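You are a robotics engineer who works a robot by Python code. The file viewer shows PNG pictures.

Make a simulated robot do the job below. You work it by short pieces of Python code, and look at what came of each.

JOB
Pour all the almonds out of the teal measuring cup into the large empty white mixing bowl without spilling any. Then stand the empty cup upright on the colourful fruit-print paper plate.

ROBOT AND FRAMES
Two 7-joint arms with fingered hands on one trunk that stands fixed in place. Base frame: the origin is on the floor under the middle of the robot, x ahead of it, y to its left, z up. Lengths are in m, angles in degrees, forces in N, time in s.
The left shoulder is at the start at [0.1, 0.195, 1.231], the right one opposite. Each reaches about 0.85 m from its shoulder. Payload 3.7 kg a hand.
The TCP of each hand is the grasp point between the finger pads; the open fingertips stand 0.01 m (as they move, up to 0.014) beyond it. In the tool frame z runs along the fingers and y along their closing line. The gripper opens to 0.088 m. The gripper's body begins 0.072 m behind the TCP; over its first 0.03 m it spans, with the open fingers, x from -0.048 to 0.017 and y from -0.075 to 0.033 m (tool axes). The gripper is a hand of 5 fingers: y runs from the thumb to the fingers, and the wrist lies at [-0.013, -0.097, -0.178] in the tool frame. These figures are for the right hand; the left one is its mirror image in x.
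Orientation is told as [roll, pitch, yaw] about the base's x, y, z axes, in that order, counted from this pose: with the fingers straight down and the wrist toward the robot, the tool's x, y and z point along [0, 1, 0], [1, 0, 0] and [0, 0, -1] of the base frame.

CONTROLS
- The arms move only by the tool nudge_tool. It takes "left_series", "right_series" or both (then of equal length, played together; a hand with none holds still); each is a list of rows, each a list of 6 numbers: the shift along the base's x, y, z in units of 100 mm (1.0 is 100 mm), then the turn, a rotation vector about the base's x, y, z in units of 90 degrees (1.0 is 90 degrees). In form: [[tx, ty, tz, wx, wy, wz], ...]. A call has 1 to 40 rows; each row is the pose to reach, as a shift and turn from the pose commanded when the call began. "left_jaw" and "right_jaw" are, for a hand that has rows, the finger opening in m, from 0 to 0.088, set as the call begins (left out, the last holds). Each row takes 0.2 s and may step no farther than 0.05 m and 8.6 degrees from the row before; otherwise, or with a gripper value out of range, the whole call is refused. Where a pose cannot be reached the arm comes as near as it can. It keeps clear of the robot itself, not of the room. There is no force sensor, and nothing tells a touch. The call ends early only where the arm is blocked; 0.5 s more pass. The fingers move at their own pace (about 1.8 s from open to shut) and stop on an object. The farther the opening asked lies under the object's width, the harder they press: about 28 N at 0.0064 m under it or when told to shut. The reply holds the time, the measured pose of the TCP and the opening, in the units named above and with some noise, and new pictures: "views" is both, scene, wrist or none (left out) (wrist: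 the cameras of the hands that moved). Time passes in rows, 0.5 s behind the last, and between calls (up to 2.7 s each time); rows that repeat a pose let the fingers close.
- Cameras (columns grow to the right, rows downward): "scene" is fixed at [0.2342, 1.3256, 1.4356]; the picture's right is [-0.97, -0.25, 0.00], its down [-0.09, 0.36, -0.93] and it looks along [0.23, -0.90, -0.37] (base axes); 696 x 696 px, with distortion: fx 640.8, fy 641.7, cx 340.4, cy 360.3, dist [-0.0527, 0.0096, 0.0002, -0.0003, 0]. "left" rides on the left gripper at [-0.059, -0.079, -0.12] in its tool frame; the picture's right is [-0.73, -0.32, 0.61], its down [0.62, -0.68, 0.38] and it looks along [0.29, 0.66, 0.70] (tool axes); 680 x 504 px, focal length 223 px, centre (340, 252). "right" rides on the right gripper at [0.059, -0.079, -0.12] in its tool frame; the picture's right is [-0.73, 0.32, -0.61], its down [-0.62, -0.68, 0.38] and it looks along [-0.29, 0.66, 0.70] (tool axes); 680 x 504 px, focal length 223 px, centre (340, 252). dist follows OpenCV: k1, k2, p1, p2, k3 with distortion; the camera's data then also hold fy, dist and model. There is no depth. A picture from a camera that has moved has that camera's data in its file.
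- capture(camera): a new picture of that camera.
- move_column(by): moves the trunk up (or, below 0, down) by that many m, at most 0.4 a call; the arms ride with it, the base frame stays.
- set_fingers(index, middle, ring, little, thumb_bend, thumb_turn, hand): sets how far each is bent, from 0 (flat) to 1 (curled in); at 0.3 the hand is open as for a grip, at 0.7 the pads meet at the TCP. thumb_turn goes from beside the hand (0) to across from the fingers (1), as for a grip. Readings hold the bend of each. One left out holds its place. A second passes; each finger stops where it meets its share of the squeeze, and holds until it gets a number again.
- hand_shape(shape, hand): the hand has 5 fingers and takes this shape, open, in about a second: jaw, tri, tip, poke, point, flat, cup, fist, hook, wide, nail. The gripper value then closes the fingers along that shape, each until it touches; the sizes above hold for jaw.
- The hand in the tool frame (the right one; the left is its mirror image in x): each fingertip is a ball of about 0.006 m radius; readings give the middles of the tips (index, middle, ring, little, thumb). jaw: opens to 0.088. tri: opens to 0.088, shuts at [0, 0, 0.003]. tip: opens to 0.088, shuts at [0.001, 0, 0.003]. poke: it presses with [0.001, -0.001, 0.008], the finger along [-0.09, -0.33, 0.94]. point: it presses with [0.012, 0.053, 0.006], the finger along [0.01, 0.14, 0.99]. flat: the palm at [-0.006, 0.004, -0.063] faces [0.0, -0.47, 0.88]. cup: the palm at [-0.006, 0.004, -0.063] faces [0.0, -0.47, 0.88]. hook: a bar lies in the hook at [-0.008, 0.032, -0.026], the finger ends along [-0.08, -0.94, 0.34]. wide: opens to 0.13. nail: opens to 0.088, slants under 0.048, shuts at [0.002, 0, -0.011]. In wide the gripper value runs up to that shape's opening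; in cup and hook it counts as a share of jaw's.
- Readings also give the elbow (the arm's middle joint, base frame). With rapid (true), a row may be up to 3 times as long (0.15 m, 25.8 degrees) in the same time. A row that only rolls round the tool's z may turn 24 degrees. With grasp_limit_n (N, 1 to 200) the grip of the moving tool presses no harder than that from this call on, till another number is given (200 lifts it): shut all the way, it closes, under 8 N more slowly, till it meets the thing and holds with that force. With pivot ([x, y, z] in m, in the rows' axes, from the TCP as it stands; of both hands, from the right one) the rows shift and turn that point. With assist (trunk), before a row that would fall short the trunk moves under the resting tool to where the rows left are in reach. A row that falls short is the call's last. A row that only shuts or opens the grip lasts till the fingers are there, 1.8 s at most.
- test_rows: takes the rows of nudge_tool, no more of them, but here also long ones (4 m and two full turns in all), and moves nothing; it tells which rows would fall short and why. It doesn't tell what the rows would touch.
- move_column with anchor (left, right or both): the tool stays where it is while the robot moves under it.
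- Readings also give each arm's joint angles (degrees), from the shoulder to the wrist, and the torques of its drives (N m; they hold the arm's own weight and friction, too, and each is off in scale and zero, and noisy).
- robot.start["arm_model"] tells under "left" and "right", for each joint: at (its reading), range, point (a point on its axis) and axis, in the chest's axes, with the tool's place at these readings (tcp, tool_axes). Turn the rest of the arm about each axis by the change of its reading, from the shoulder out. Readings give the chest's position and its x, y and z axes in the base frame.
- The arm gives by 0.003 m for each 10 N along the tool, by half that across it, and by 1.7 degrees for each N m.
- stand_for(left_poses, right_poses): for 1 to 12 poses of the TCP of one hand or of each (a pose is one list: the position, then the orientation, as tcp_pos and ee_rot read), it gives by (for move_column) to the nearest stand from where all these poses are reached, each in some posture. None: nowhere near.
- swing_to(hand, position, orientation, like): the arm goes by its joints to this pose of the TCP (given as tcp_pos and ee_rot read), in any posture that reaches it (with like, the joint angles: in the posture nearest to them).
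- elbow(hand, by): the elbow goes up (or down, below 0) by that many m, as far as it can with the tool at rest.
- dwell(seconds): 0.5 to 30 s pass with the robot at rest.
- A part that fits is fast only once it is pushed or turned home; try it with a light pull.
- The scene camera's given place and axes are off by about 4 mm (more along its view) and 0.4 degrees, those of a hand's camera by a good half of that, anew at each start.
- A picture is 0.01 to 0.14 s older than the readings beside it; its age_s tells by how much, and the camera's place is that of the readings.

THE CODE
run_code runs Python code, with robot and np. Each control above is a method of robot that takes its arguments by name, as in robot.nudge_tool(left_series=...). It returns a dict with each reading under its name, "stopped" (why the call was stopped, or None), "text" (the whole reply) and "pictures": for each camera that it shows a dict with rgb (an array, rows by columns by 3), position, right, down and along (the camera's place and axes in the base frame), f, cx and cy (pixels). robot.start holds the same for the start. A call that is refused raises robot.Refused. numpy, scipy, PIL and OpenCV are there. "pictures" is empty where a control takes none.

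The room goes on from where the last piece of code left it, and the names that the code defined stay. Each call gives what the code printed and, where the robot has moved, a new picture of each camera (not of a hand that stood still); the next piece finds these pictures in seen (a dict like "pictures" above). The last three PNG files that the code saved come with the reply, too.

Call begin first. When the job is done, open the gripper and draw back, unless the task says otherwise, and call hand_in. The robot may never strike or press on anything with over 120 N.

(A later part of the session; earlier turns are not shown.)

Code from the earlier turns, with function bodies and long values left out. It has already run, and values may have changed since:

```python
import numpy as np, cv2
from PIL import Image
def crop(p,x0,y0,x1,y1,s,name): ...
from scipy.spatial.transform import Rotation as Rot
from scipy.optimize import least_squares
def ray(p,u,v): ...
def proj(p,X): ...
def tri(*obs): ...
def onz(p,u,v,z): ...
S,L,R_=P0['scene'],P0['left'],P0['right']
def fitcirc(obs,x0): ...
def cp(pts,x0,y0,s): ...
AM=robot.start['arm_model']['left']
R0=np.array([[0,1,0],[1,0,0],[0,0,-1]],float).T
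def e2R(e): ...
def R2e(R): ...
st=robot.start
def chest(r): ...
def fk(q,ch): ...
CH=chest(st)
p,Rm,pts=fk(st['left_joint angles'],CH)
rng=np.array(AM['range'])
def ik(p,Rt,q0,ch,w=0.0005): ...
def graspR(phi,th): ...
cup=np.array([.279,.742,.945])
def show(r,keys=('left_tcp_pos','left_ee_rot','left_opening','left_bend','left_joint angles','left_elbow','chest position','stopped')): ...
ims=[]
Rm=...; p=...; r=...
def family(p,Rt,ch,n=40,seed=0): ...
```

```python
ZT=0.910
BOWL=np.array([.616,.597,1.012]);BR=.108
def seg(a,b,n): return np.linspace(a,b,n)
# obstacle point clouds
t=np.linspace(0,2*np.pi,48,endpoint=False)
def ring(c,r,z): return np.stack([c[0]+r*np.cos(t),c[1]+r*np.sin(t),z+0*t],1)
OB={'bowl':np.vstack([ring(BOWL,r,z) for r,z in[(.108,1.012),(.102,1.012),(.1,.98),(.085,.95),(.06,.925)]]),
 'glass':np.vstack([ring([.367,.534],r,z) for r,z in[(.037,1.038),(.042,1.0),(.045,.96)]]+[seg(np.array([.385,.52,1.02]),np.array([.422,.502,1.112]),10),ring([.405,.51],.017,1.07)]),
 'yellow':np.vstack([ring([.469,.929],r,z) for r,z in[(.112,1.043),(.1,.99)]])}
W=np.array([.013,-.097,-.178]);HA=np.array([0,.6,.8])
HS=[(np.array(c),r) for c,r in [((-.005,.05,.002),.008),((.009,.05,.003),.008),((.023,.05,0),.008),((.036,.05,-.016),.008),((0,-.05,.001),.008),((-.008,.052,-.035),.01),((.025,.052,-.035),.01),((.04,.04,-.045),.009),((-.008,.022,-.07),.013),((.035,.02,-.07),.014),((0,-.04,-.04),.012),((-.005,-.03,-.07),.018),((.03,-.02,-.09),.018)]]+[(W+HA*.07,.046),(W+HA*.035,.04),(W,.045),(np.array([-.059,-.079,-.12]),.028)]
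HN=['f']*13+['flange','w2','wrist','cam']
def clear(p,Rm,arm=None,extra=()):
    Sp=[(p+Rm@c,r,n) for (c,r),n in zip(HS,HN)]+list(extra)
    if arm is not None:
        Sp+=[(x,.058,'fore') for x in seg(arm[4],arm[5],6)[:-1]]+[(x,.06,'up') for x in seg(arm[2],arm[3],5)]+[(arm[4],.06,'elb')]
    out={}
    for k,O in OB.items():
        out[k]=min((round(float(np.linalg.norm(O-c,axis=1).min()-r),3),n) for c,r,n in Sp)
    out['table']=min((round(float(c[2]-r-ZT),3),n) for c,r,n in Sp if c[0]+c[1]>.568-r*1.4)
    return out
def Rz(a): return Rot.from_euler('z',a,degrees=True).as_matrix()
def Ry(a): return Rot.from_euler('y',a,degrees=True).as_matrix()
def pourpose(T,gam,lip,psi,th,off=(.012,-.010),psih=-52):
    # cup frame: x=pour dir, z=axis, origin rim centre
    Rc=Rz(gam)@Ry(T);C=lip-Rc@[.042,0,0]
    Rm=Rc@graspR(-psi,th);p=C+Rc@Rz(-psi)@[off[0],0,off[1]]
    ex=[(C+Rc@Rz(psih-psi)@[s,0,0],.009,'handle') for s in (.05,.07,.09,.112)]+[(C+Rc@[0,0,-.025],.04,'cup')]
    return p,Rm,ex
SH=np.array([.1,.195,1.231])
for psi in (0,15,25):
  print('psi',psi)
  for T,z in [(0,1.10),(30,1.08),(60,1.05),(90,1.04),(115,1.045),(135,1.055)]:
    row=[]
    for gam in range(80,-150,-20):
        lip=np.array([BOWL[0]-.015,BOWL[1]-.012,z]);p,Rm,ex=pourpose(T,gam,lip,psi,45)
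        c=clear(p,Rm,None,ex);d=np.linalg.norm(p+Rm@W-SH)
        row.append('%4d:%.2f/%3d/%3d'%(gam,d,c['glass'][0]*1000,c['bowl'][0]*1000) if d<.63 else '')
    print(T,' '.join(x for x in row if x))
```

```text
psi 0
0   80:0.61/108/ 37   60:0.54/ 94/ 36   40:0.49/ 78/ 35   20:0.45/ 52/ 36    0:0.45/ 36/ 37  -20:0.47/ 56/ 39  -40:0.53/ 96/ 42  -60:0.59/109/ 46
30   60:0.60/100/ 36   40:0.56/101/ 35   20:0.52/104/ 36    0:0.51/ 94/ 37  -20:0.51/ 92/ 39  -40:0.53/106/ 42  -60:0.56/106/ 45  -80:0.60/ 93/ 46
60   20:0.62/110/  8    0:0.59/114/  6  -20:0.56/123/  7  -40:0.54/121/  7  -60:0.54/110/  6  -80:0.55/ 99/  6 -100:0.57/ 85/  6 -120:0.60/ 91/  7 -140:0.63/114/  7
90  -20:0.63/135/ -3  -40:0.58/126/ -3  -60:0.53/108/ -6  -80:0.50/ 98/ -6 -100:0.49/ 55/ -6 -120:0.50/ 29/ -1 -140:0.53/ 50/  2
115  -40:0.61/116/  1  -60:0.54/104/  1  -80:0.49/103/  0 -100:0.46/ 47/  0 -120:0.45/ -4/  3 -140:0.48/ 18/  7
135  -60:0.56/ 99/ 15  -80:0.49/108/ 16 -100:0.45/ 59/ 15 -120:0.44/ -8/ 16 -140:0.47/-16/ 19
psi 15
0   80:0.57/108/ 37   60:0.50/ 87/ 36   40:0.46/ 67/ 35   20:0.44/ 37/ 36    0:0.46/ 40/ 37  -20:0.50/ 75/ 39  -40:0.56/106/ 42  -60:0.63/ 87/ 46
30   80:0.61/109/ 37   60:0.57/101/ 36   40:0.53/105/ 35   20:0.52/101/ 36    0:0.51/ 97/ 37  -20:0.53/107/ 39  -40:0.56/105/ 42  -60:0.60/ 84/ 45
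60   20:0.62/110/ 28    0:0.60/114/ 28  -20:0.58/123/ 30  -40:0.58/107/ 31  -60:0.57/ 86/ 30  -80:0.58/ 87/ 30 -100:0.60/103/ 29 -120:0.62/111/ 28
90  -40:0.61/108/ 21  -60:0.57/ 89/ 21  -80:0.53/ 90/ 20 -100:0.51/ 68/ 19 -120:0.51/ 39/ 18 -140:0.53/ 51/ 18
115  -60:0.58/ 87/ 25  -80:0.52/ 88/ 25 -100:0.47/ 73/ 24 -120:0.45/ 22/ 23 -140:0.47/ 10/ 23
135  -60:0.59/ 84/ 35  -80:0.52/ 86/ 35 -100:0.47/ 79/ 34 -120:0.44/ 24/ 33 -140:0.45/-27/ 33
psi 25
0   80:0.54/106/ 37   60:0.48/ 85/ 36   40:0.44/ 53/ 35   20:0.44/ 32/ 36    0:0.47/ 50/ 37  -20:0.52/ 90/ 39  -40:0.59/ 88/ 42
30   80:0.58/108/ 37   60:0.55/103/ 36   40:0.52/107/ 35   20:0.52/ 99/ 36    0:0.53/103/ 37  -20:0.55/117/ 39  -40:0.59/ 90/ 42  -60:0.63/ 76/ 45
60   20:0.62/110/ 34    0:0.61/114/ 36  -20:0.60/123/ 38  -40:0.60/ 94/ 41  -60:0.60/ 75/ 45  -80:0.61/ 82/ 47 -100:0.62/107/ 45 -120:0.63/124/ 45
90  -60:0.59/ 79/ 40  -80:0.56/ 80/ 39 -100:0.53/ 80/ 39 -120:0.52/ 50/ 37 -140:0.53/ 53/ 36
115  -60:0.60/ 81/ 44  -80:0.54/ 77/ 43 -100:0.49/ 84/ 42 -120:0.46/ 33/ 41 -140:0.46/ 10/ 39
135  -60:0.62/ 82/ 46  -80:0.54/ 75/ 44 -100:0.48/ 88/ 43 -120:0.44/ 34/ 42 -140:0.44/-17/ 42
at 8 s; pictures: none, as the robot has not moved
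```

```python
from scipy.spatial.transform import Slerp
from scipy.interpolate import PchipInterpolator as PC
def interp(p0,Ra,p1,Rb,dp=.02,da=5):
    ang=np.degrees(Rot.from_matrix(Rb@Ra.T).magnitude())
    n=max(1,int(np.ceil(max(np.linalg.norm(p1-p0)/dp,ang/da))))
    rv=Rot.from_matrix(Rb@Ra.T).as_rotvec()
    return [(p0+(p1-p0)*s,Rot.from_rotvec(rv*s).as_matrix()@Ra) for s in np.arange(1,n+1)/n]
def jac(q,ch):
    p,Rm,_=fk(q,ch);J=np.zeros((6,7))
    for i in range(7):
        d=np.zeros(7);d[i]=.01;a,B,_=fk(q+d,ch)
        J[:,i]=np.r_[a-p,Rot.from_matrix(B@Rm.T).as_rotvec()]/np.radians(.01)
    return p,Rm,J
def step_ik(q,pt,Rt,ch):
    for it in range(6):
        p,Rm,J=jac(q,ch);e=np.r_[pt-p,Rot.from_matrix(Rt@Rm.T).as_rotvec()]
        if np.abs(e).max()<3e-4:break
        q=q+np.degrees(J.T@np.linalg.solve(J@J.T+1e-5*np.eye(6),e))
    return q
PSI,TH,PHI=20,45,38
Ts=[0,30,60,90,115,135]
gam_f=PC(Ts,[55,22,-15,-58,-72,-78]);z_f=PC(Ts,[1.10,1.075,1.045,1.035,1.04,1.05])
def pp(T): return pourpose(T,float(gam_f(T)),np.array([BOWL[0]-.012,BOWL[1]-.005,float(z_f(T))]),PSI,TH)
Rg=graspR(PHI,TH)
wp=[('grasp',cup,Rg),('lift',cup+[0,0,.2],Rg),('mid',np.array([.45,.70,1.17]),Rg),('over',pp(0)[0]+[0,0,.05],pp(0)[1])]+[('T%d'%T,*pp(T)[:2]) for T in (0,15,30,45,60,75,90,105,120,135)]
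def sim(q,wp,ch):
    cur=wp[0][1:]
    for n,p,Rm in wp:
        worst=(9,'')
        for a,B in interp(*cur,p,Rm,.03,8):
            q=step_ik(q,a,B,ch);c=clear(a,B,fk(q,ch)[2]);worst=min(worst,c['glass'])
        cur=(p,Rm);print(n,q.round(0),fk(q,ch)[2][3].round(2),worst,c['table'],'LIM' if ((q<rng[:,0])|(q>rng[:,1])).any() else '')
for q0 in ([-28,40,50,104,3,-70,118],[-55,62,25,104,12,-65,150],[99,116,-120,104,-162,62,-13],[32,111,-80,104,-159,52,18]):
    q,_,_=ik(cup,Rg,np.array(q0,float),CH);print('---');sim(q,wp,CH)
```

```text
---
grasp [-26.  39.  52. 104.   5. -71. 120.] [-0.03  0.42  1.02] (0.064, 'wrist') (0.011, 'f') 
lift [-29.  54.  75. 111.  21. -94. 107.] [-0.    0.48  1.09] (0.073, 'wrist') (0.168, 'elb') 
mid [-23.  83.  48.  99.  30. -98. 134.] [0.11 0.53 1.2 ] (0.12, 'flange') (0.233, 'up') 
over [-41. 116.  41.  93.  52. -92. 166.] [0.24 0.48 1.32] (0.089, 'flange') (0.206, 'f') 
T0 [-47. 117.  40.  93.  51. -89. 172.] [0.25 0.48 1.3 ] (0.087, 'fore') (0.156, 'f') LIM
T15 [-40. 109.  40.  92.  59. -79. 145.] [0.21 0.5  1.3 ] (0.085, 'flange') (0.152, 'f') 
T30 [-40. 109.  41.  82.  73. -75. 113.] [0.21 0.5  1.3 ] (0.088, 'flange') (0.149, 'f') 
T45 [-46. 116.  42.  67.  87. -75.  81.] [0.25 0.49 1.3 ] (0.109, 'flange') (0.14, 'f') 
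T60 [-54. 125.  43.  52.  94. -78.  51.] [0.3  0.46 1.3 ] (0.12, 'fore') (0.131, 'f') 
T75 [-58. 130.  41.  48.  90. -77.  28.] [0.32 0.44 1.3 ] (0.118, 'fore') (0.127, 'f') 
T90 [-56. 132.  36.  58.  79. -73.  20.] [0.32 0.43 1.31] (0.117, 'fore') (0.126, 'f') 
T105 [-54. 135.  29.  66.  68. -73.  22.] [0.33 0.42 1.32] (0.116, 'fore') (0.13, 'f') 
T120 [-55. 139.  23.  72.  57. -77.  27.] [0.35 0.4  1.32] (0.113, 'fore') (0.131, 'cam') 
T135 [-58. 144.  17.  75.  49. -83.  32.] [0.37 0.38 1.31] (0.111, 'fore') (0.099, 'cam') 
---
grasp [-55.  55.  51. 104.  14. -67. 149.] [-0.05  0.48  1.14] (0.064, 'wrist') (0.011, 'f') 
lift [-61.  56.  87. 111.  33. -85. 125.] [-0.05  0.49  1.18] (0.073, 'wrist') (0.211, 'f') 
mid [-61.  85.  81.  99.  34. -95. 139.] [0.1  0.53 1.23] (0.12, 'flange') (0.236, 'f') 
over [ -67.  110.   77.   93.   40. -101.  158.] [0.24 0.5  1.26] (0.089, 'flange') (0.206, 'f') LIM
T0 [-72. 110.  75.  93.  39. -98. 163.] [0.24 0.5  1.24] (0.062, 'fore') (0.156, 'f') LIM
T15 [-69. 104.  77.  92.  50. -88. 139.] [0.21 0.51 1.25] (0.066, 'fore') (0.152, 'f') LIM
T30 [-67. 105.  78.  82.  63. -84. 109.] [0.21 0.51 1.25] (0.08, 'fore') (0.149, 'f') LIM
T45 [-67. 111.  77.  67.  72. -85.  79.] [0.24 0.5  1.26] (0.094, 'fore') (0.14, 'f') LIM
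T60 [-69. 120.  75.  52.  75. -87.  50.] [0.29 0.47 1.26] (0.095, 'fore') (0.131, 'f') LIM
T75 [-70. 126.  71.  48.  70. -86.  26.] [0.32 0.45 1.26] (0.091, 'elb') (0.127, 'f') LIM
T90 [-68. 126.  65.  58.  61. -83.  16.] [0.31 0.45 1.26] (0.086, 'fore') (0.126, 'f') LIM
T105 [-67. 126.  59.  66.  50. -85.  15.] [0.32 0.45 1.26] (0.079, 'fore') (0.13, 'f') LIM
T120 [-68. 128.  53.  72.  39. -88.  17.] [0.32 0.44 1.26] (0.072, 'fore') (0.131, 'cam') LIM
T135 [-69. 131.  47.  75.  29. -93.  19.] [0.33 0.43 1.26] (0.065, 'fore') (0.099, 'cam') LIM
---
grasp [  99.  116. -120.  104. -162.   62.  -13.] [-0.02  0.51  1.22] (0.064, 'wrist') (0.011, 'f') 
lift [  96.  124.  -83.  111. -140.   77.  -44.] [-0.06  0.49  1.25] (0.073, 'wrist') (0.211, 'f') 
mid [  95.   95.  -76.   99. -144.   94.  -39.] [0.1  0.53 1.24] (0.12, 'flange') (0.236, 'f') 
over [  93.   70.  -78.   93. -148.  106.  -28.] [0.24 0.5  1.22] (0.077, 'fore') (0.206, 'f') 
T0 [  88.   70.  -80.   93. -149.  102.  -23.] [0.24 0.5  1.21] (0.047, 'fore') (0.156, 'f') 
T15 [  91.   76.  -77.   92. -135.   92.  -45.] [0.21 0.51 1.22] (0.052, 'fore') (0.152, 'f') 
T30 [  93.   75.  -76.   82. -122.   89.  -74.] [0.21 0.51 1.23] (0.071, 'fore') (0.149, 'f') 
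T45 [  96.   69.  -77.   67. -117.   91. -104.] [0.25 0.5  1.23] (0.082, 'fore') (0.14, 'f') 
T60 [  99.   60.  -81.   52. -119.   94. -132.] [0.29 0.47 1.23] (0.074, 'elb') (0.131, 'f') 
T75 [ 100.   55.  -86.   48. -124.   92. -157.] [0.32 0.45 1.23] (0.067, 'elb') (0.127, 'f') 
T90 [ 100.   56.  -92.   58. -131.   89. -168.] [0.31 0.45 1.23] (0.06, 'elb') (0.126, 'f') 
T105 [ 100.   56.  -98.   66. -142.   90. -170.] [0.31 0.45 1.23] (0.053, 'elb') (0.13, 'f') 
T120 [ 100.   55. -105.   72. -153.   93. -170.] [0.31 0.45 1.22] (0.043, 'elb') (0.131, 'cam') 
T135 [  99.   54. -111.   75. -164.   97. -170.] [0.32 0.45 1.22] (0.034, 'elb') (0.099, 'cam') LIM
---
grasp [  32.  111.  -80.  104. -159.   52.   18.] [0.07 0.52 1.32] (0.064, 'wrist') (0.011, 'f') 
lift [  29.  138.  -66.  111. -130.   42.   -5.] [0.04 0.44 1.45] (0.073, 'wrist') (0.211, 'f') 
mid [   5.  130.  -28.   99. -114.   59.  -12.] [0.14 0.46 1.43] (0.12, 'flange') (0.236, 'f') 
over [ -26.  139.    3.   93. -106.   69.   -2.] [0.27 0.41 1.42] (0.089, 'flange') (0.206, 'f') 
T0 [ -33.  139.    4.   93. -110.   67.    5.] [0.29 0.41 1.4 ] (0.088, 'f') (0.156, 'f') 
T15 [ -24.  131.    2.   92. -102.   56.  -26.] [0.25 0.45 1.4 ] (0.085, 'flange') (0.152, 'f') 
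T30 [-24. 126.   5.  82. -87.  55. -65.] [0.24 0.46 1.38] (0.088, 'flange') (0.149, 'f') 
T45 [ -35.  126.   14.   67.  -74.   62. -101.] [0.26 0.46 1.35] (0.109, 'flange') (0.14, 'f') 
T60 [ -48.  132.   20.   52.  -69.   69. -131.] [0.31 0.44 1.33] (0.134, 'flange') (0.131, 'f') 
T75 [ -53.  137.   21.   48.  -73.   69. -153.] [0.33 0.42 1.32] (0.134, 'f') (0.127, 'f') 
T90 [ -50.  140.   15.   58.  -84.   63. -160.] [0.34 0.4  1.34] (0.135, 'f') (0.126, 'f') 
T105 [ -50.  146.    8.   66.  -96.   62. -155.] [0.35 0.38 1.35] (0.138, 'fore') (0.13, 'f') 
T120 [ -52.  152.    2.   72. -106.   64. -147.] [0.37 0.35 1.35] (0.139, 'f') (0.131, 'cam') LIM
T135 [ -56.  158.   -3.   75. -115.   70. -140.] [0.39 0.32 1.33] (0.137, 'f') (0.099, 'cam') LIM
at 8 s; pictures: none, as the robot has not moved
```

```python
PHI=35;Rg=graspR(PHI,45)
pre=np.array([.23,.71,1.17])
qpre,e1,e2=ik(pre,Rg,np.array([-42,55,72,111,25,-90,115.]),CH);print(qpre.round(0),e1,e2,fk(qpre,CH)[2][3])
q0=np.array(r['left_joint angles'])
for s in np.linspace(0,1,11):
    q=q0+(qpre-q0)*s;a,B,arm=fk(q,CH);print(round(s,1),a.round(3),arm[3].round(2),clear(a,B,arm))
```

```text
[-42.  48.  89. 120.  31. -95. 106.] 4.6378731488862385e-07 0.0004550680336614685 [-0.05612977  0.46160474  1.10449093]
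0.0 [0.355 0.49  1.342] [0.02 0.51 1.32] {'bowl': (0.342, 'f'), 'glass': (0.22, 'f'), 'yellow': (0.422, 'f'), 'table': (0.332, 'up')}
0.1 [0.396 0.475 1.328] [0.06 0.52 1.31] {'bowl': (0.319, 'f'), 'glass': (0.207, 'f'), 'yellow': (0.417, 'f'), 'table': (0.325, 'up')}
0.2 [0.43  0.464 1.309] [0.1  0.52 1.29] {'bowl': (0.295, 'f'), 'glass': (0.195, 'f'), 'yellow': (0.408, 'f'), 'table': (0.296, 'up')}
0.3 [0.456 0.461 1.286] [0.12 0.53 1.26] {'bowl': (0.268, 'f'), 'glass': (0.173, 'f'), 'yellow': (0.39, 'f'), 'table': (0.277, 'up')}
0.4 [0.473 0.468 1.26 ] [0.13 0.53 1.23] {'bowl': (0.239, 'f'), 'glass': (0.148, 'f'), 'yellow': (0.362, 'f'), 'table': (0.255, 'up')}
0.5 [0.478 0.489 1.233] [0.13 0.53 1.19] {'bowl': (0.208, 'f'), 'glass': (0.12, 'f'), 'yellow': (0.322, 'f'), 'table': (0.218, 'up')}
0.6 [0.468 0.522 1.205] [0.11 0.52 1.15] {'bowl': (0.177, 'f'), 'glass': (0.088, 'f'), 'yellow': (0.274, 'f'), 'table': (0.183, 'up')}
0.7 [0.44  0.566 1.179] [0.08 0.51 1.12] {'bowl': (0.16, 'f'), 'glass': (0.062, 'f'), 'yellow': (0.225, 'f'), 'table': (0.154, 'up')}
0.8 [0.391 0.618 1.16 ] [0.04 0.5  1.1 ] {'bowl': (0.182, 'f'), 'glass': (0.081, 'f'), 'yellow': (0.186, 'f'), 'table': (0.134, 'up')}
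0.9 [0.32  0.668 1.154] [-0.01  0.48  1.1 ] {'bowl': (0.218, 'f'), 'glass': (0.122, 'f'), 'yellow': (0.179, 'f'), 'table': (0.185, 'elb')}
1.0 [0.23 0.71 1.17] [-0.06  0.46  1.1 ] {'bowl': (0.293, 'f'), 'glass': (0.181, 'f'), 'yellow': (0.234, 'f'), 'table': (0.19, 'elb')}
at 8 s; pictures: none, as the robot has not moved
```

```python
pre=np.array([.25,.75,1.26])
qpre,e1,e2=ik(pre,Rg,np.array([-42,60,85,111,31,-95,110.]),CH);print(qpre.round(0),e1,e2,fk(qpre,CH)[2][3])
mc=min(clear(*fk(q0+(qpre-q0)*s,CH))['glass'] for s in np.linspace(0,1,21));print(mc)
if mc[0]>.1:
    r=robot.nudge_tool(left_series=[[0]*6]*2,left_jaw=.115)
    r=robot.swing_to(hand='left',position=pre.tolist(),orientation=R2e(Rg).tolist(),like=qpre.tolist());show(r);print(r['text'][:300])
    CMD=[pre.copy(),Rg.copy()]
```

```text
[ -41.   63.   99.  106.   32. -100.   98.] 3.9789626401588053e-07 0.0005903260468441003 [3.51460954e-04 5.04401314e-01 1.15476544e+00]
(0.151, 'f')
{'left_tcp_pos': [0.2496, 0.7505, 1.2595], 'left_ee_rot': [-45.0, 0.2, 124.8], 'left_opening': 0.1148, 'left_bend': [0.2, 0.21, 0.19, 0.13, 0.0, 1.0], 'left_joint angles': [101.4, 28.7, 64.6, 105.6, -55.1, -77.5, 8.8], 'left_elbow': [0.3774, 0.3807, 1.2537], 'chest position': [0.0807, -0.0003, 1.234], 'stopped': None}
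time_s: 13.2
left_tcp_pos: [0.2496, 0.7505, 1.2595]
left_ee_rot: [-45.0, 0.2, 124.8]
left_opening: 0.1148
left_shape: wide
left_bend: [0.2, 0.21, 0.19, 0.13, 0.0, 1.0]
left_fingertips: [[-0.0049, 0.0628, -0.0054], [0.0097, 0.0629, -0.0052], [0.0233, 0.0632, -0.0089], [0.036, 0.0583, -0.0237], [0.000
at 13 s; pictures: scene, left
```

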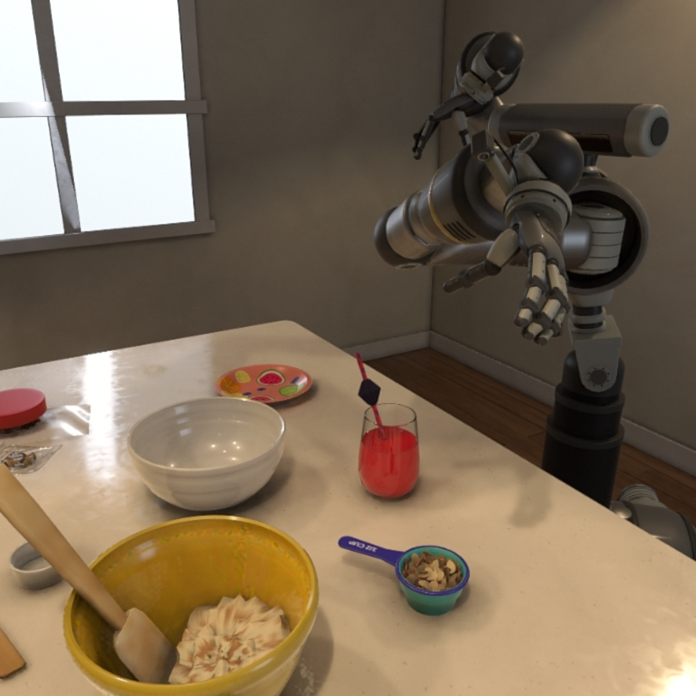

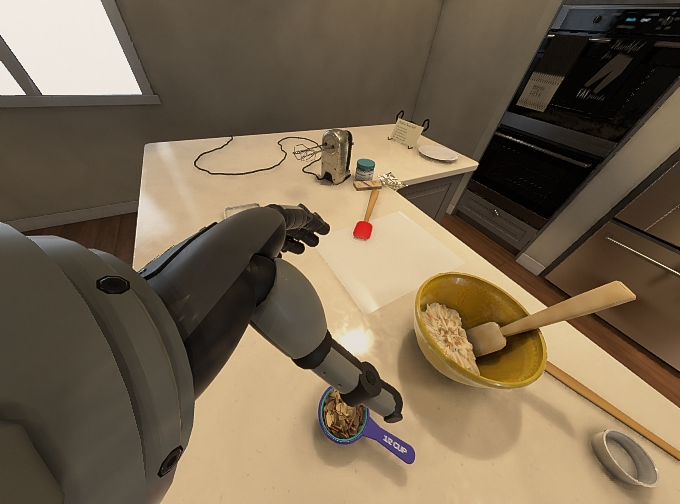

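```python
Rg=graspR(35,45)
PSI=22
gam_f=PC(Ts,[45,18,-15,-58,-72,-78])
wp=[('grasp',cup,Rg),('lift',cup+[0,0,.2],Rg),('mid',np.array([.45,.70,1.17]),Rg),('over',pp(0)[0]+[0,0,.05],pp(0)[1])]+[('T%d'%T,*pp(T)[:2]) for T in (0,30,60,90,120,135)]
qn=np.array(r['left_joint angles'])
print('from now');sim(qn,[('now',pre,Rg)]+wp,CH)
for nm in (0,4,7,9):
    n,p,Rm=wp[nm];print(n);last=None
    for q,e in family(p,Rm,CH,25,1): print('  ',q.round(0),e.round(2),clear(p,Rm,fk(q,CH)[2])['glass'])
```

```text
from now
now [101.  29.  65. 106. -55. -77.   9.] [0.38 0.38 1.25] (0.132, 'up') (0.268, 'up') 
grasp [ 73.  16. 106. 104. -18. -51.  -0.] [0.37 0.32 1.08] (0.001, 'fore') (0.011, 'f') 
lift [ 92.  21.  82. 111. -44. -66.   5.] [0.4  0.34 1.2 ] (0.013, 'fore') (0.211, 'f') 
mid [ 95.   4.  76.  99. -66. -53.  34.] [0.43 0.25 1.21] (0.086, 'elb') (0.236, 'f') 
over [ 91. -16.  75.  99. -71. -49.  44.] [0.43 0.13 1.19] (0.084, 'flange') (0.206, 'f') 
T0 [ 86. -16.  78.  99. -66. -45.  44.] [0.42 0.13 1.16] (0.068, 'flange') (0.156, 'f') 
T30 [ 95.  -0.  78.  82. -73. -72.  14.] [0.43 0.22 1.21] (0.068, 'flange') (0.148, 'f') 
T60 [ 95.  13.  73.  50. -86. -83.  -4.] [0.42 0.3  1.21] (0.109, 'flange') (0.13, 'f') 
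T90 [ 86.   5.  64.  55. -88. -70. -44.] [0.42 0.25 1.17] (0.122, 'fore') (0.125, 'f') 
T120 [ 70.  -5.  54.  70. -93. -52. -53.] [0.4  0.19 1.08] (0.139, 'f') (0.114, 'up') 
T135 [  61.   -6.   47.   73. -100.  -45.  -48.] [0.38 0.18 1.04] (0.138, 'f') (0.071, 'up') 
grasp
   [  2.  22.  65. 104.  -4. -69.  83.] [0.08 0.35 0.93] (0.069, 'fore')
   [ -2.  24.  63. 104.  -3. -69.  88.] [0.06 0.36 0.94] (0.072, 'fore')
   [  59.   13.   98.  104.  162.   56. -163.] [0.34 0.3  1.02] (0.011, 'fore')
   [ 61.  14.  99. 104. -18. -55.  14.] [0.34 0.3  1.03] (0.008, 'fore')
   [  62.   14.  100.  104.  162.   55. -166.] [0.35 0.3  1.03] (0.007, 'fore')
   [ 62.  14. 100. 104. -18. -55.  13.] [0.35 0.3  1.04] (0.007, 'fore')
   [  64.   14.  101.  104.  162.   54. -169.] [0.35 0.31 1.04] (0.006, 'fore')
   [ 75.  17. 108. 104. -18. -51.  -3.] [0.38 0.32 1.09] (0.001, 'fore')
   [-44.  48.  51. 104.  11. -65. 136.] [-0.05  0.46  1.09] (0.072, 'wrist')
   [ 80.  19. 110. 104. 162.  49. 170.] [0.39 0.33 1.12] (0.005, 'fore')
   [ 117.  123. -126.  104.   15.  -62.  152.] [-0.05  0.49  1.16] (0.072, 'wrist')
   [ 91.  23. 116. 104. -15. -46. -25.] [0.39 0.35 1.17] (0.017, 'fore')
   [  91.  115. -116.  104.   17.  -57.  170.] [-0.02  0.51  1.23] (0.072, 'wrist')
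   [  91.  115. -116.  104.   17.  -57.  170.] [-0.02  0.51  1.23] (0.072, 'wrist')
   [  91.  115. -116.  104.   17.  -57.  170.] [-0.02  0.51  1.23] (0.072, 'wrist')
   [-64. 143. -54. 104.  -6. -40. -66.] [0.35 0.41 1.29] (0.047, 'fore')
   [-64. 144. -54. 104.  -6. -40. -66.] [0.35 0.41 1.29] (0.047, 'fore')
   [  42.  111.  -88.  104. -162.   51.   14.] [0.05 0.52 1.31] (0.072, 'wrist')
   [  40.  111.  -87.  104. -162.   51.   15.] [0.05 0.52 1.31] (0.072, 'wrist')
   [  19.  112.  -74.  104.   17.  -48. -154.] [0.09 0.51 1.33] (0.072, 'wrist')
   [-47. 134. -51. 104.   3. -40. -93.] [0.29 0.45 1.33] (0.059, 'fore')
   [ 139.   50.  129.  104.    5.  -40. -101.] [0.26 0.46 1.34] (0.063, 'fore')
   [ 168.   61.  122.  104.   13.  -44. -133.] [0.17 0.5  1.35] (0.072, 'wrist')
T0
   [ 45.  19.  23.  99. -31. -91.  84.] [0.3  0.32 0.99] (0.054, 'fore')
   [ 42.  27.  17.  99. -24. -95.  92.] [0.28 0.35 1.  ] (0.042, 'fore')
   [ 45.  66. -23.  99.  16. -98. 134.] [0.21 0.49 1.13] (0.021, 'fore')
   [ 80. -14.  71.  99. -63. -52.  48.] [0.41 0.14 1.13] (0.068, 'flange')
   [  93.  -17.   86.   99.  112.   39. -140.] [0.43 0.13 1.2 ] (0.068, 'flange')
   [ 81.  77. -72.  99.  30. -92. 149.] [0.2  0.51 1.21] (0.046, 'fore')
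   [ 90.  77. -82.  99.  32. -91. 151.] [0.2  0.51 1.22] (0.049, 'fore')
   [ 99. -17.  93.  99. -70. -33.  36.] [0.43 0.13 1.22] (0.068, 'flange')
   [ 97.  77. -91.  99.  33. -90. 153.] [0.2  0.51 1.23] (0.052, 'fore')
   [  99.   77.  -93.   99. -146.   89.  -27.] [0.2  0.51 1.23] (0.052, 'fore')
   [ 105.   77. -101.   99.   35.  -89.  154.] [0.2  0.51 1.24] (0.054, 'fore')
   [-62. 104.  64.  99.  37. -87. 157.] [0.21 0.51 1.25] (0.059, 'fore')
   [ 110.  -15.  107.   99.  108.   22. -152.] [0.43 0.14 1.28] (0.068, 'flange')
   [-31. 117.  19.  99.  49. -75. 170.] [0.22 0.49 1.33] (0.068, 'flange')
   [-31. 117.  19.  99.  49. -75. 170.] [0.22 0.49 1.33] (0.068, 'flange')
   [125.  -8. 125.  99. 131.   5. 170.] [0.41 0.17 1.36] (0.068, 'flange')
   [127.  -7. 127.  99. -31.  -4. -29.] [0.4  0.18 1.37] (0.068, 'flange')
   [128.  -6. 128.  99. 162.   4. 137.] [0.4  0.18 1.37] (0.068, 'flange')
   [ 129.   -5.  131.   99. -162.    4.   99.] [0.4  0.19 1.38] (0.068, 'flange')
   [ 131.   -4.  132.   99.   39.   -5. -104.] [0.4  0.2  1.39] (0.068, 'flange')
   [ -26.  137.   -4.   99. -119.   57.    4.] [0.27 0.42 1.41] (0.068, 'flange')
   [ -27.  139.   -6.   99. -118.   54.    6.] [0.27 0.41 1.42] (0.068, 'flange')
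   [ 140.    7.  145.   99.   72.  -18. -149.] [0.37 0.25 1.42] (0.068, 'flange')
   [ -28.  145.  -11.   99.   64.  -49. -170.] [0.29 0.39 1.43] (0.068, 'flange')
   [ -28.  145.  -10.   99. -116.   49.    9.] [0.29 0.39 1.43] (0.068, 'flange')
T90
   [ 69.  32.   1.  55. -23. -98. -24.] [0.36 0.37 1.11] (0.035, 'elb')
   [ 69.  33.  -3.  55. -18. -99. -22.] [0.35 0.38 1.11] (0.029, 'elb')
   [ 74.  16.  33.  55. 123.  87. 142.] [0.4  0.3  1.12] (0.098, 'fore')
   [ 83.   7.  56.  55. 101.  75. 137.] [0.42 0.26 1.15] (0.131, 'fore')
   [  75.   48.  -38.   55.   14. -100.   -6.] [0.33 0.43 1.16] (0.009, 'elb')
   [ 84.   6.  58.  55. -82. -73. -43.] [0.42 0.26 1.16] (0.134, 'fore')
   [ 87.  53. -66.  55.  34. -95.   3.] [0.32 0.45 1.2 ] (0.033, 'elb')
   [  93.    3.   77.   55. -101.  -63.  -43.] [0.43 0.24 1.2 ] (0.139, 'f')
   [ 95.   2.  81.  55.  75.  61. 137.] [0.43 0.24 1.21] (0.139, 'f')
   [ 91.  54. -75.  55.  39. -94.   6.] [0.32 0.45 1.21] (0.042, 'elb')
   [101.  55. -94.  55.  51. -89.  10.] [0.32 0.45 1.24] (0.064, 'elb')
   [ 106.   55. -104.   55.   56.  -87.   12.] [0.32 0.45 1.25] (0.074, 'elb')
   [-64. 128.  55.  55.  69. -81.  15.] [0.32 0.44 1.28] (0.098, 'fore')
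   [-64. 128.  55.  55.  69. -81.  15.] [0.32 0.44 1.28] (0.098, 'fore')
   [122.  12. 139.  55.  -6.  43. 170.] [0.41 0.28 1.33] (0.139, 'f')
   [122.  12. 139.  55.  -6.  43. 170.] [0.41 0.28 1.33] (0.139, 'f')
   [ -50.  145.    6.   55.  -72.   60. -164.] [0.35 0.38 1.34] (0.139, 'f')
   [ -50.  145.    6.   55.  -72.   60. -164.] [0.35 0.38 1.34] (0.139, 'f')
T135
   [ 50.  15.  12.  73. 113.  71. 136.] [0.33 0.29 1.  ] (0.115, 'fore')
   [ 52.   9.  21.  73. -75. -64. -47.] [0.34 0.26 1.01] (0.132, 'fore')
   [ 57.  -1.  37.  73. -90. -52. -48.] [0.36 0.21 1.02] (0.138, 'f')
   [ 49.  31. -10.  73. -48. -85. -35.] [0.31 0.36 1.03] (0.061, 'elb')
   [ 51.  36. -18.  73. -41. -88. -31.] [0.3  0.38 1.04] (0.043, 'elb')
   [ 68.  51. -60.  73. -12. -98. -12.] [0.3  0.44 1.12] (0.007, 'elb')
   [ 87. -16.  92.  73.  10.  23. 170.] [0.42 0.13 1.16] (0.138, 'f')
   [ 82.  54. -84.  73.   2. -99.  -2.] [0.31 0.45 1.17] (0.009, 'elb')
   [ 88.  54. -92.  73.   7. -99.   2.] [0.31 0.45 1.18] (0.015, 'elb')
   [  96.  -14.  107.   73.  -25.   24. -166.] [0.43 0.14 1.2 ] (0.138, 'f')
   [ 97. -14. 107.  73. 154. -24.  15.] [0.43 0.14 1.2 ] (0.138, 'f')
   [ 105.   51. -123.   73.   24.  -96.   13.] [0.33 0.44 1.24] (0.051, 'elb')
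   [ 109.   49. -130.   73.   28.  -94.   16.] [0.34 0.43 1.25] (0.062, 'elb')
   [-64. 136.  35.  73.  38. -90.  23.] [0.35 0.41 1.28] (0.085, 'fore')
   [-64. 136.  35.  73.  38. -90.  23.] [0.35 0.41 1.28] (0.085, 'fore')
   [-64. 136.  35.  73.  38. -90.  23.] [0.35 0.41 1.28] (0.085, 'fore')
   [116.   0. 145.  73.  98. -46.  41.] [0.43 0.21 1.3 ] (0.138, 'f')
   [116.   0. 145.  73.  98. -46.  41.] [0.43 0.21 1.3 ] (0.138, 'f')
   [ 116.    0.  145.   73.  -82.   46. -139.] [0.43 0.21 1.3 ] (0.138, 'f')
   [-58. 145.  17.  73.  51. -83.  30.] [0.37 0.38 1.31] (0.115, 'fore')
   [-58. 145.  17.  73.  51. -83.  30.] [0.37 0.38 1.31] (0.115, 'fore')
   [ -58.  145.   17.   73. -129.   83. -150.] [0.37 0.38 1.31] (0.115, 'fore')
at 13 s; pictures: none, as the robot has not moved
```

```python
POSE={'left':[pre.copy(),Rg.copy()],'right':[np.array([.3617,.0524,1.3489]),e2R([0,0,0])]}
def torows(path,hand):
    p0,Ra=POSE[hand]
    return [np.r_[(p-p0)*10,Rot.from_matrix(B@Ra.T).as_rotvec()/(np.pi/2)].round(5).tolist() for p,B in path]
LAST={}
def play(path,hand='left',**kw):
    global r
    assert len(path)<=40,len(path)
    r=robot.nudge_tool(**{hand+'_series':torows(path,hand)},**kw)
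    pm=np.array(r[hand+'_tcp_pos']);Rm=e2R(r[hand+'_ee_rot'])
    ep=np.linalg.norm(pm-path[-1][0]);ea=np.degrees(Rot.from_matrix(Rm@path[-1][1].T).magnitude())
    POSE[hand]=[path[-1][0].copy(),path[-1][1].copy()]
    if r['stopped'] or ep>.006 or ea>2.5:
        print('!! DEVIATION',r['stopped'],round(ep,4),round(ea,1),r['text'][:400]);POSE[hand]=[pm,Rm];r['bad']=True
    return r
def go(p,Rm=None,hand='left',dp=.02,da=5,**kw):
    if Rm is None: Rm=POSE[hand][1]
    return play(interp(*POSE[hand],np.array(p,float),Rm,dp,da),hand,**kw)
def state(r):
    q=np.array(r['left_joint angles']);a,B,arm=fk(q,chest(r))
    c=clear(np.array(r['left_tcp_pos']),e2R(r['left_ee_rot']),arm)
    print(r['left_tcp_pos'],r['left_ee_rot'],r['left_opening'],q.round(0),'elb',r['left_elbow'],c,'chest',r['chest position'])
    return c
print(robot.test_rows(right_series=torows(interp(*POSE['right'],np.array([.36,-.22,1.35]),e2R([0,0,40])),'right'))['text'])
go([.36,-.22,1.35],e2R([0,0,40]),hand='right');print(r['right_tcp_pos'],r['right_elbow'],r['right_joint angles'])
r=robot.elbow(hand='left',by=.15);state(r);print(r['stopped'])
```

```text
every row is in reach
right fingertips at the last pose, as now bent (base frame): [[0.394, -0.185, 1.349], [0.404, -0.195, 1.348], [0.413, -0.206, 1.351], [0.42, -0.217, 1.367], [0.322, -0.253, 1.35]]
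[0.3597, -0.2199, 1.3502] [0.2166, -0.4927, 1.3113] [127.2, 69.3, -55.7, 120.9, -60.0, 98.1, -154.2]
[0.2492, 0.7506, 1.2591] [-44.9, 0.1, 124.8] 0.1148 [132.  18.  79. 106. -70. -48.  -8.] elb [0.3542, 0.3317, 1.4062] {'bowl': (0.342, 'f'), 'glass': (0.262, 'fore'), 'yellow': (0.264, 'f'), 'table': (0.325, 'f')} chest [0.0767, 0.0004, 1.2364]
None
at 18 s; pictures: scene, right
```

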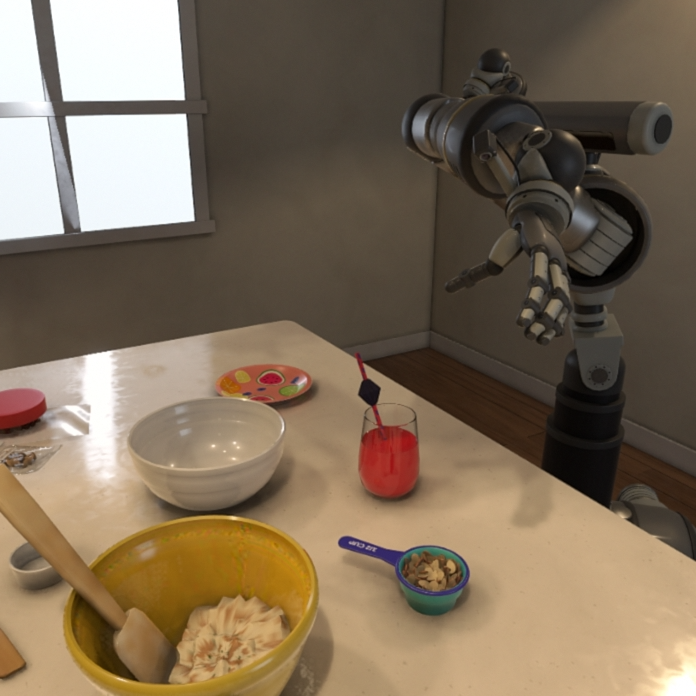

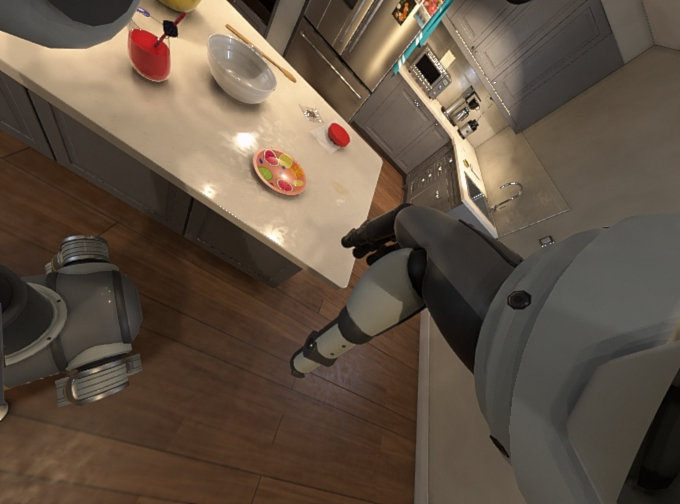

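```python
VIEWS=[]
for p in ([.24,.73,1.21],[.22,.71,1.16],[.20,.70,1.11]):
    go(p,Rg,views='wrist');c=state(r);VIEWS.append(r['pictures']['left'])
    if c['glass'][0]<.08 or r.get('bad'):break
```

```text
[0.2396, 0.7294, 1.2093] [-45.0, 0.1, 124.9] 0.1148 [128.  18.  83. 114. -58. -50. -18.] elb [0.3639, 0.3304, 1.3848] {'bowl': (0.311, 'f'), 'glass': (0.217, 'f'), 'yellow': (0.243, 'f'), 'table': (0.275, 'f')} chest [0.0778, 0.0003, 1.2376]
[0.2195, 0.7106, 1.1604] [-45.0, 0.1, 124.9] 0.1148 [125.  21.  87. 121. -48. -54. -28.] elb [0.3685, 0.3409, 1.362] {'bowl': (0.297, 'f'), 'glass': (0.18, 'f'), 'yellow': (0.236, 'f'), 'table': (0.226, 'f')} chest [0.0807, 0.0001, 1.2343]
[0.2004, 0.7, 1.1112] [-45.0, 0.1, 124.9] 0.1148 [120.  25.  94. 124. -38. -59. -35.] elb [0.3735, 0.3629, 1.3313] {'bowl': (0.292, 'f'), 'glass': (0.158, 'f'), 'yellow': (0.237, 'f'), 'table': (0.177, 'f')} chest [0.0803, 0.0, 1.2344]
at 21 s; pictures: scene, left
```

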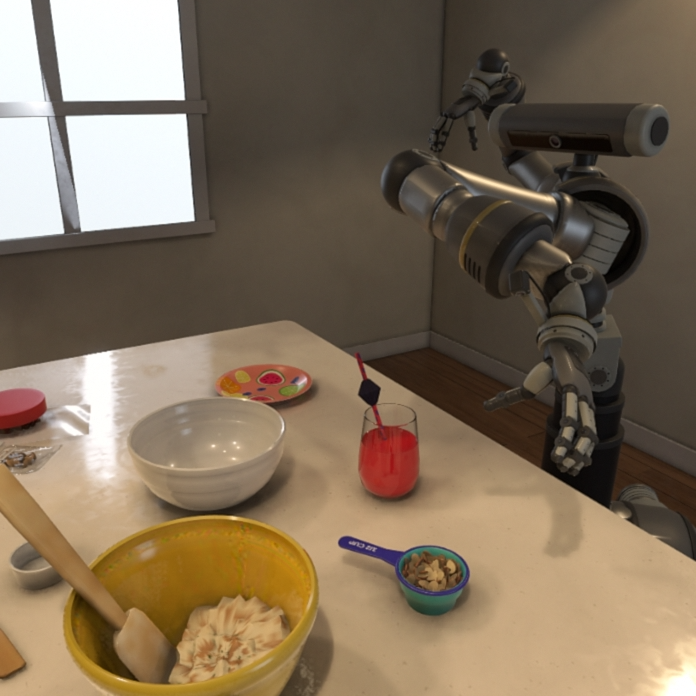

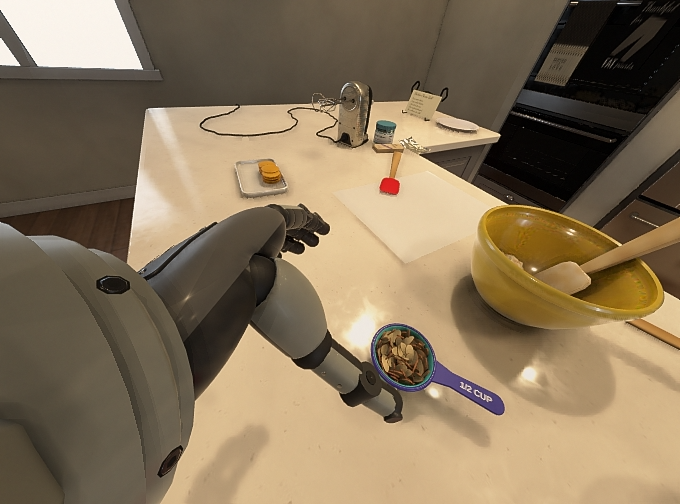

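```python
r=robot.elbow(hand='left',by=.08);state(r)
for p in ([.21,.70,1.06],[.215,.697,1.02]):
    go(p,Rg,views='wrist');c=state(r);VIEWS.append(r['pictures']['left'])
    if c['glass'][0]<.08 or r.get('bad'):break
crop(VIEWS[-1],320,220,560,420,5,'a.png')
crop(VIEWS[2],350,300,520,440,6,'b.png')
```

```text
[0.1996, 0.7003, 1.1104] [-45.0, 0.2, 124.9] 0.1148 [141.  26.  96. 124. -34. -46. -56.] elb [0.314, 0.3703, 1.4157] {'bowl': (0.293, 'f'), 'glass': (0.158, 'f'), 'yellow': (0.237, 'f'), 'table': (0.176, 'f')} chest [0.0776, 0.0001, 1.2343]
[0.2098, 0.7002, 1.06] [-45.0, 0.1, 124.9] 0.1148 [133.  30. 104. 123. -25. -50. -59.] elb [0.3331, 0.387, 1.3753] {'bowl': (0.27, 'f'), 'glass': (0.136, 'f'), 'yellow': (0.22, 'f'), 'table': (0.126, 'f')} chest [0.0793, -0.0007, 1.2352]
[0.2145, 0.6965, 1.022] [-45.0, 0.1, 124.9] 0.1148 [128.  33. 111. 122. -18. -52. -62.] elb [0.3364, 0.4003, 1.3465] {'bowl': (0.261, 'f'), 'glass': (0.125, 'f'), 'yellow': (0.218, 'f'), 'table': (0.088, 'f')} chest [0.0814, -0.0013, 1.2328]
at 24 s; pictures: scene, left, a.png, b.png
```

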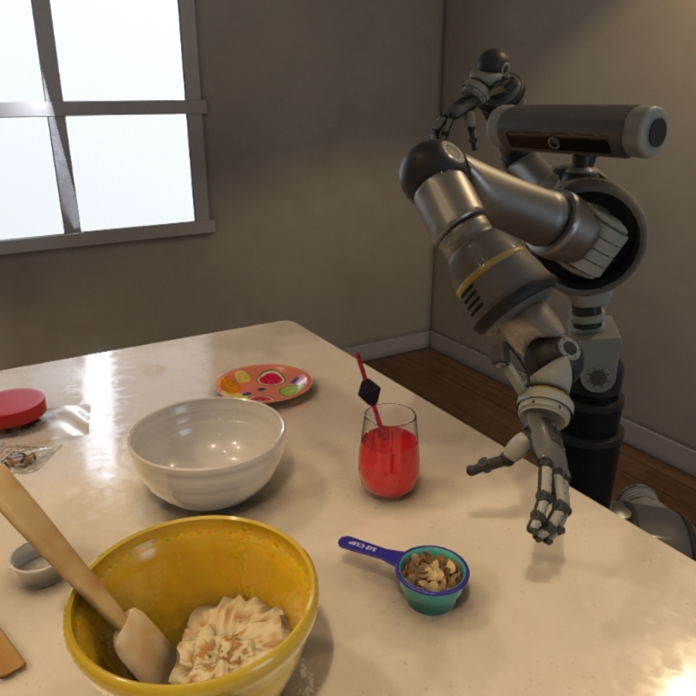

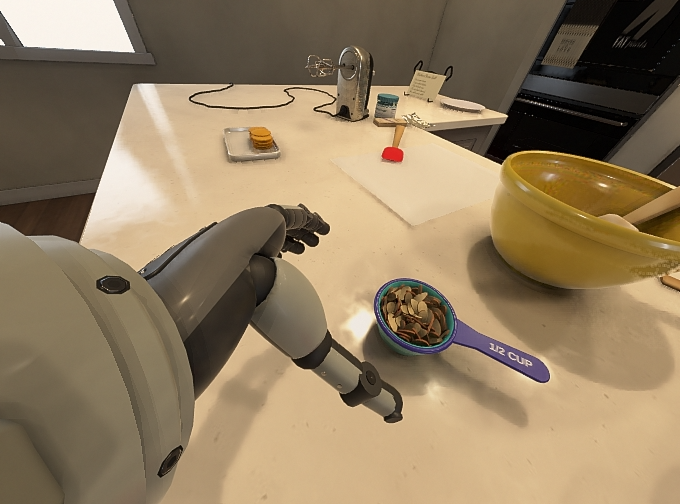

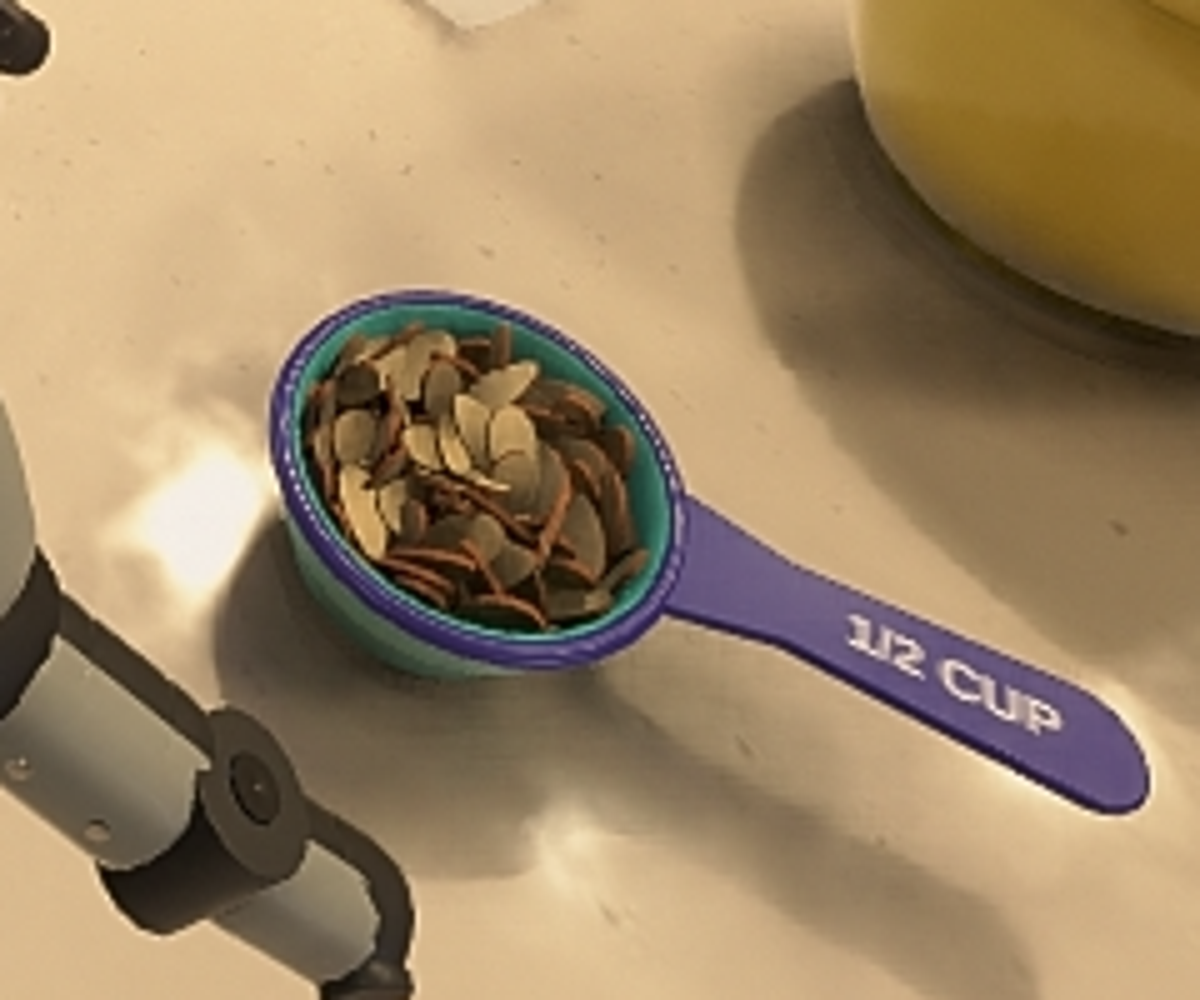

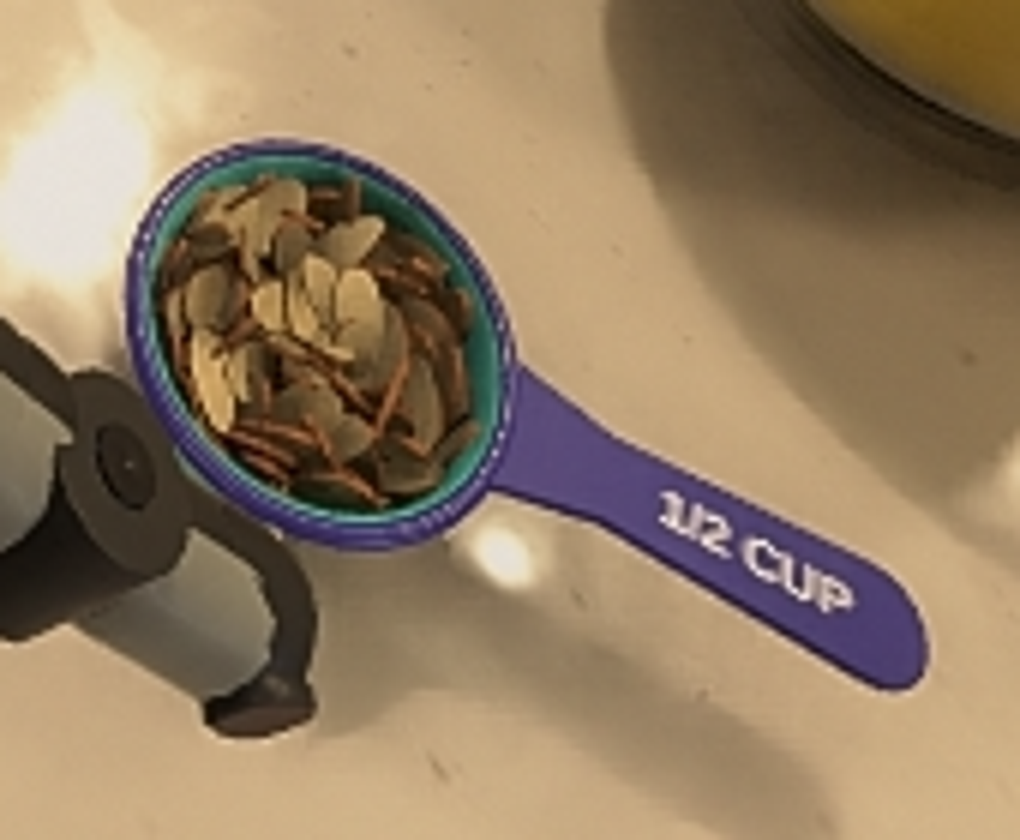

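```python
A,B=VIEWS[-1],VIEWS[2]
oa=(A,cp([(269,425),(310,335),(425,289),(540,322),(640,410),(685,490),(640,638),(545,669),(420,636),(310,540)],320,220,5))
ob=(B,cp([(124,290),(170,188),(280,139),(410,190),(500,310),(465,515),(375,551),(250,512),(160,420)],350,300,6))
ol=(L,cp([(215,800),(402,870),(330,974),(250,910),(365,755),(232,735),(385,940)],320,280,5))
os_=(S,cp([(453,400),(660,271),(898,440),(690,576),(520,525),(820,318),(830,545),(540,298)],320,500,6))
print(fitcirc([oa,ob],[.279,.742,.956,.042]));print(fitcirc([oa,ob,ol],[.279,.742,.956,.042]));print(fitcirc([oa,ob,ol,os_],[.279,.742,.956,.042]))
f=lambda P,pt,x0,y0,s:(P,*cp([pt],x0,y0,s)[0])
print('speck',tri(f(A,(1120,526),320,220,5),f(B,(968,357),350,300,6)))
print('speck',tri(f(A,(742,746),320,220,5),f(B,(578,600),350,300,6)))
print('speck',tri(f(A,(610,912),320,220,5),f(B,(438,770),350,300,6)))
print('P',tri(f(A,(1045,718),320,220,5),f(B,(838,600),350,300,6),f(L,(242,545),320,280,5)))
for pt in [(1140,795),(690,497),(667,612),(795,566),(775,643)]: print(onz(*f(A,pt,320,220,5),.956).round(4))
# silhouette of the base in the scene picture for trial heights
im=cv2.resize(S['rgb'][530:630,380:490],None,fx=9,fy=9,interpolation=cv2.INTER_CUBIC)
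c,_=fitcirc([oa,ob,ol],[.279,.742,.956,.042])
for rr,z,col in[(c[3],c[2],(255,0,0)),(.029,.910,(255,255,0)),(.036,.948,(0,0,255))]:
    for q in proj(S,ring(c,rr,z)): cv2.circle(im,tuple(((q+.5-[380,530])*9).astype(int).tolist()),2,col,-1)
Image.fromarray(im).save('a.png')
```

```text
(array([0.2796, 0.7456, 0.9551, 0.0417]), np.float64(0.68))
(array([0.2776, 0.7418, 0.9607, 0.0407]), np.float64(1.02))
(array([0.2789, 0.7437, 0.9577, 0.0413]), np.float64(1.1))
speck (array([0.4438, 0.8049, 0.9183]), [0.0009, 0.0009])
speck (array([0.347 , 0.723 , 0.9158]), [0.0006, 0.0006])
speck (array([0.3172, 0.6835, 0.9194]), [0.001, 0.001])
P (array([0.3717, 0.7185, 0.9661]), [0.0006, 0.0014, 0.0011])
[0.3925 0.7153 0.956 ]
[0.3221 0.7494 0.956 ]
[0.3156 0.723  0.956 ]
[0.3407 0.7405 0.956 ]
[0.3346 0.7232 0.956 ]
at 24 s; pictures: a.png
```

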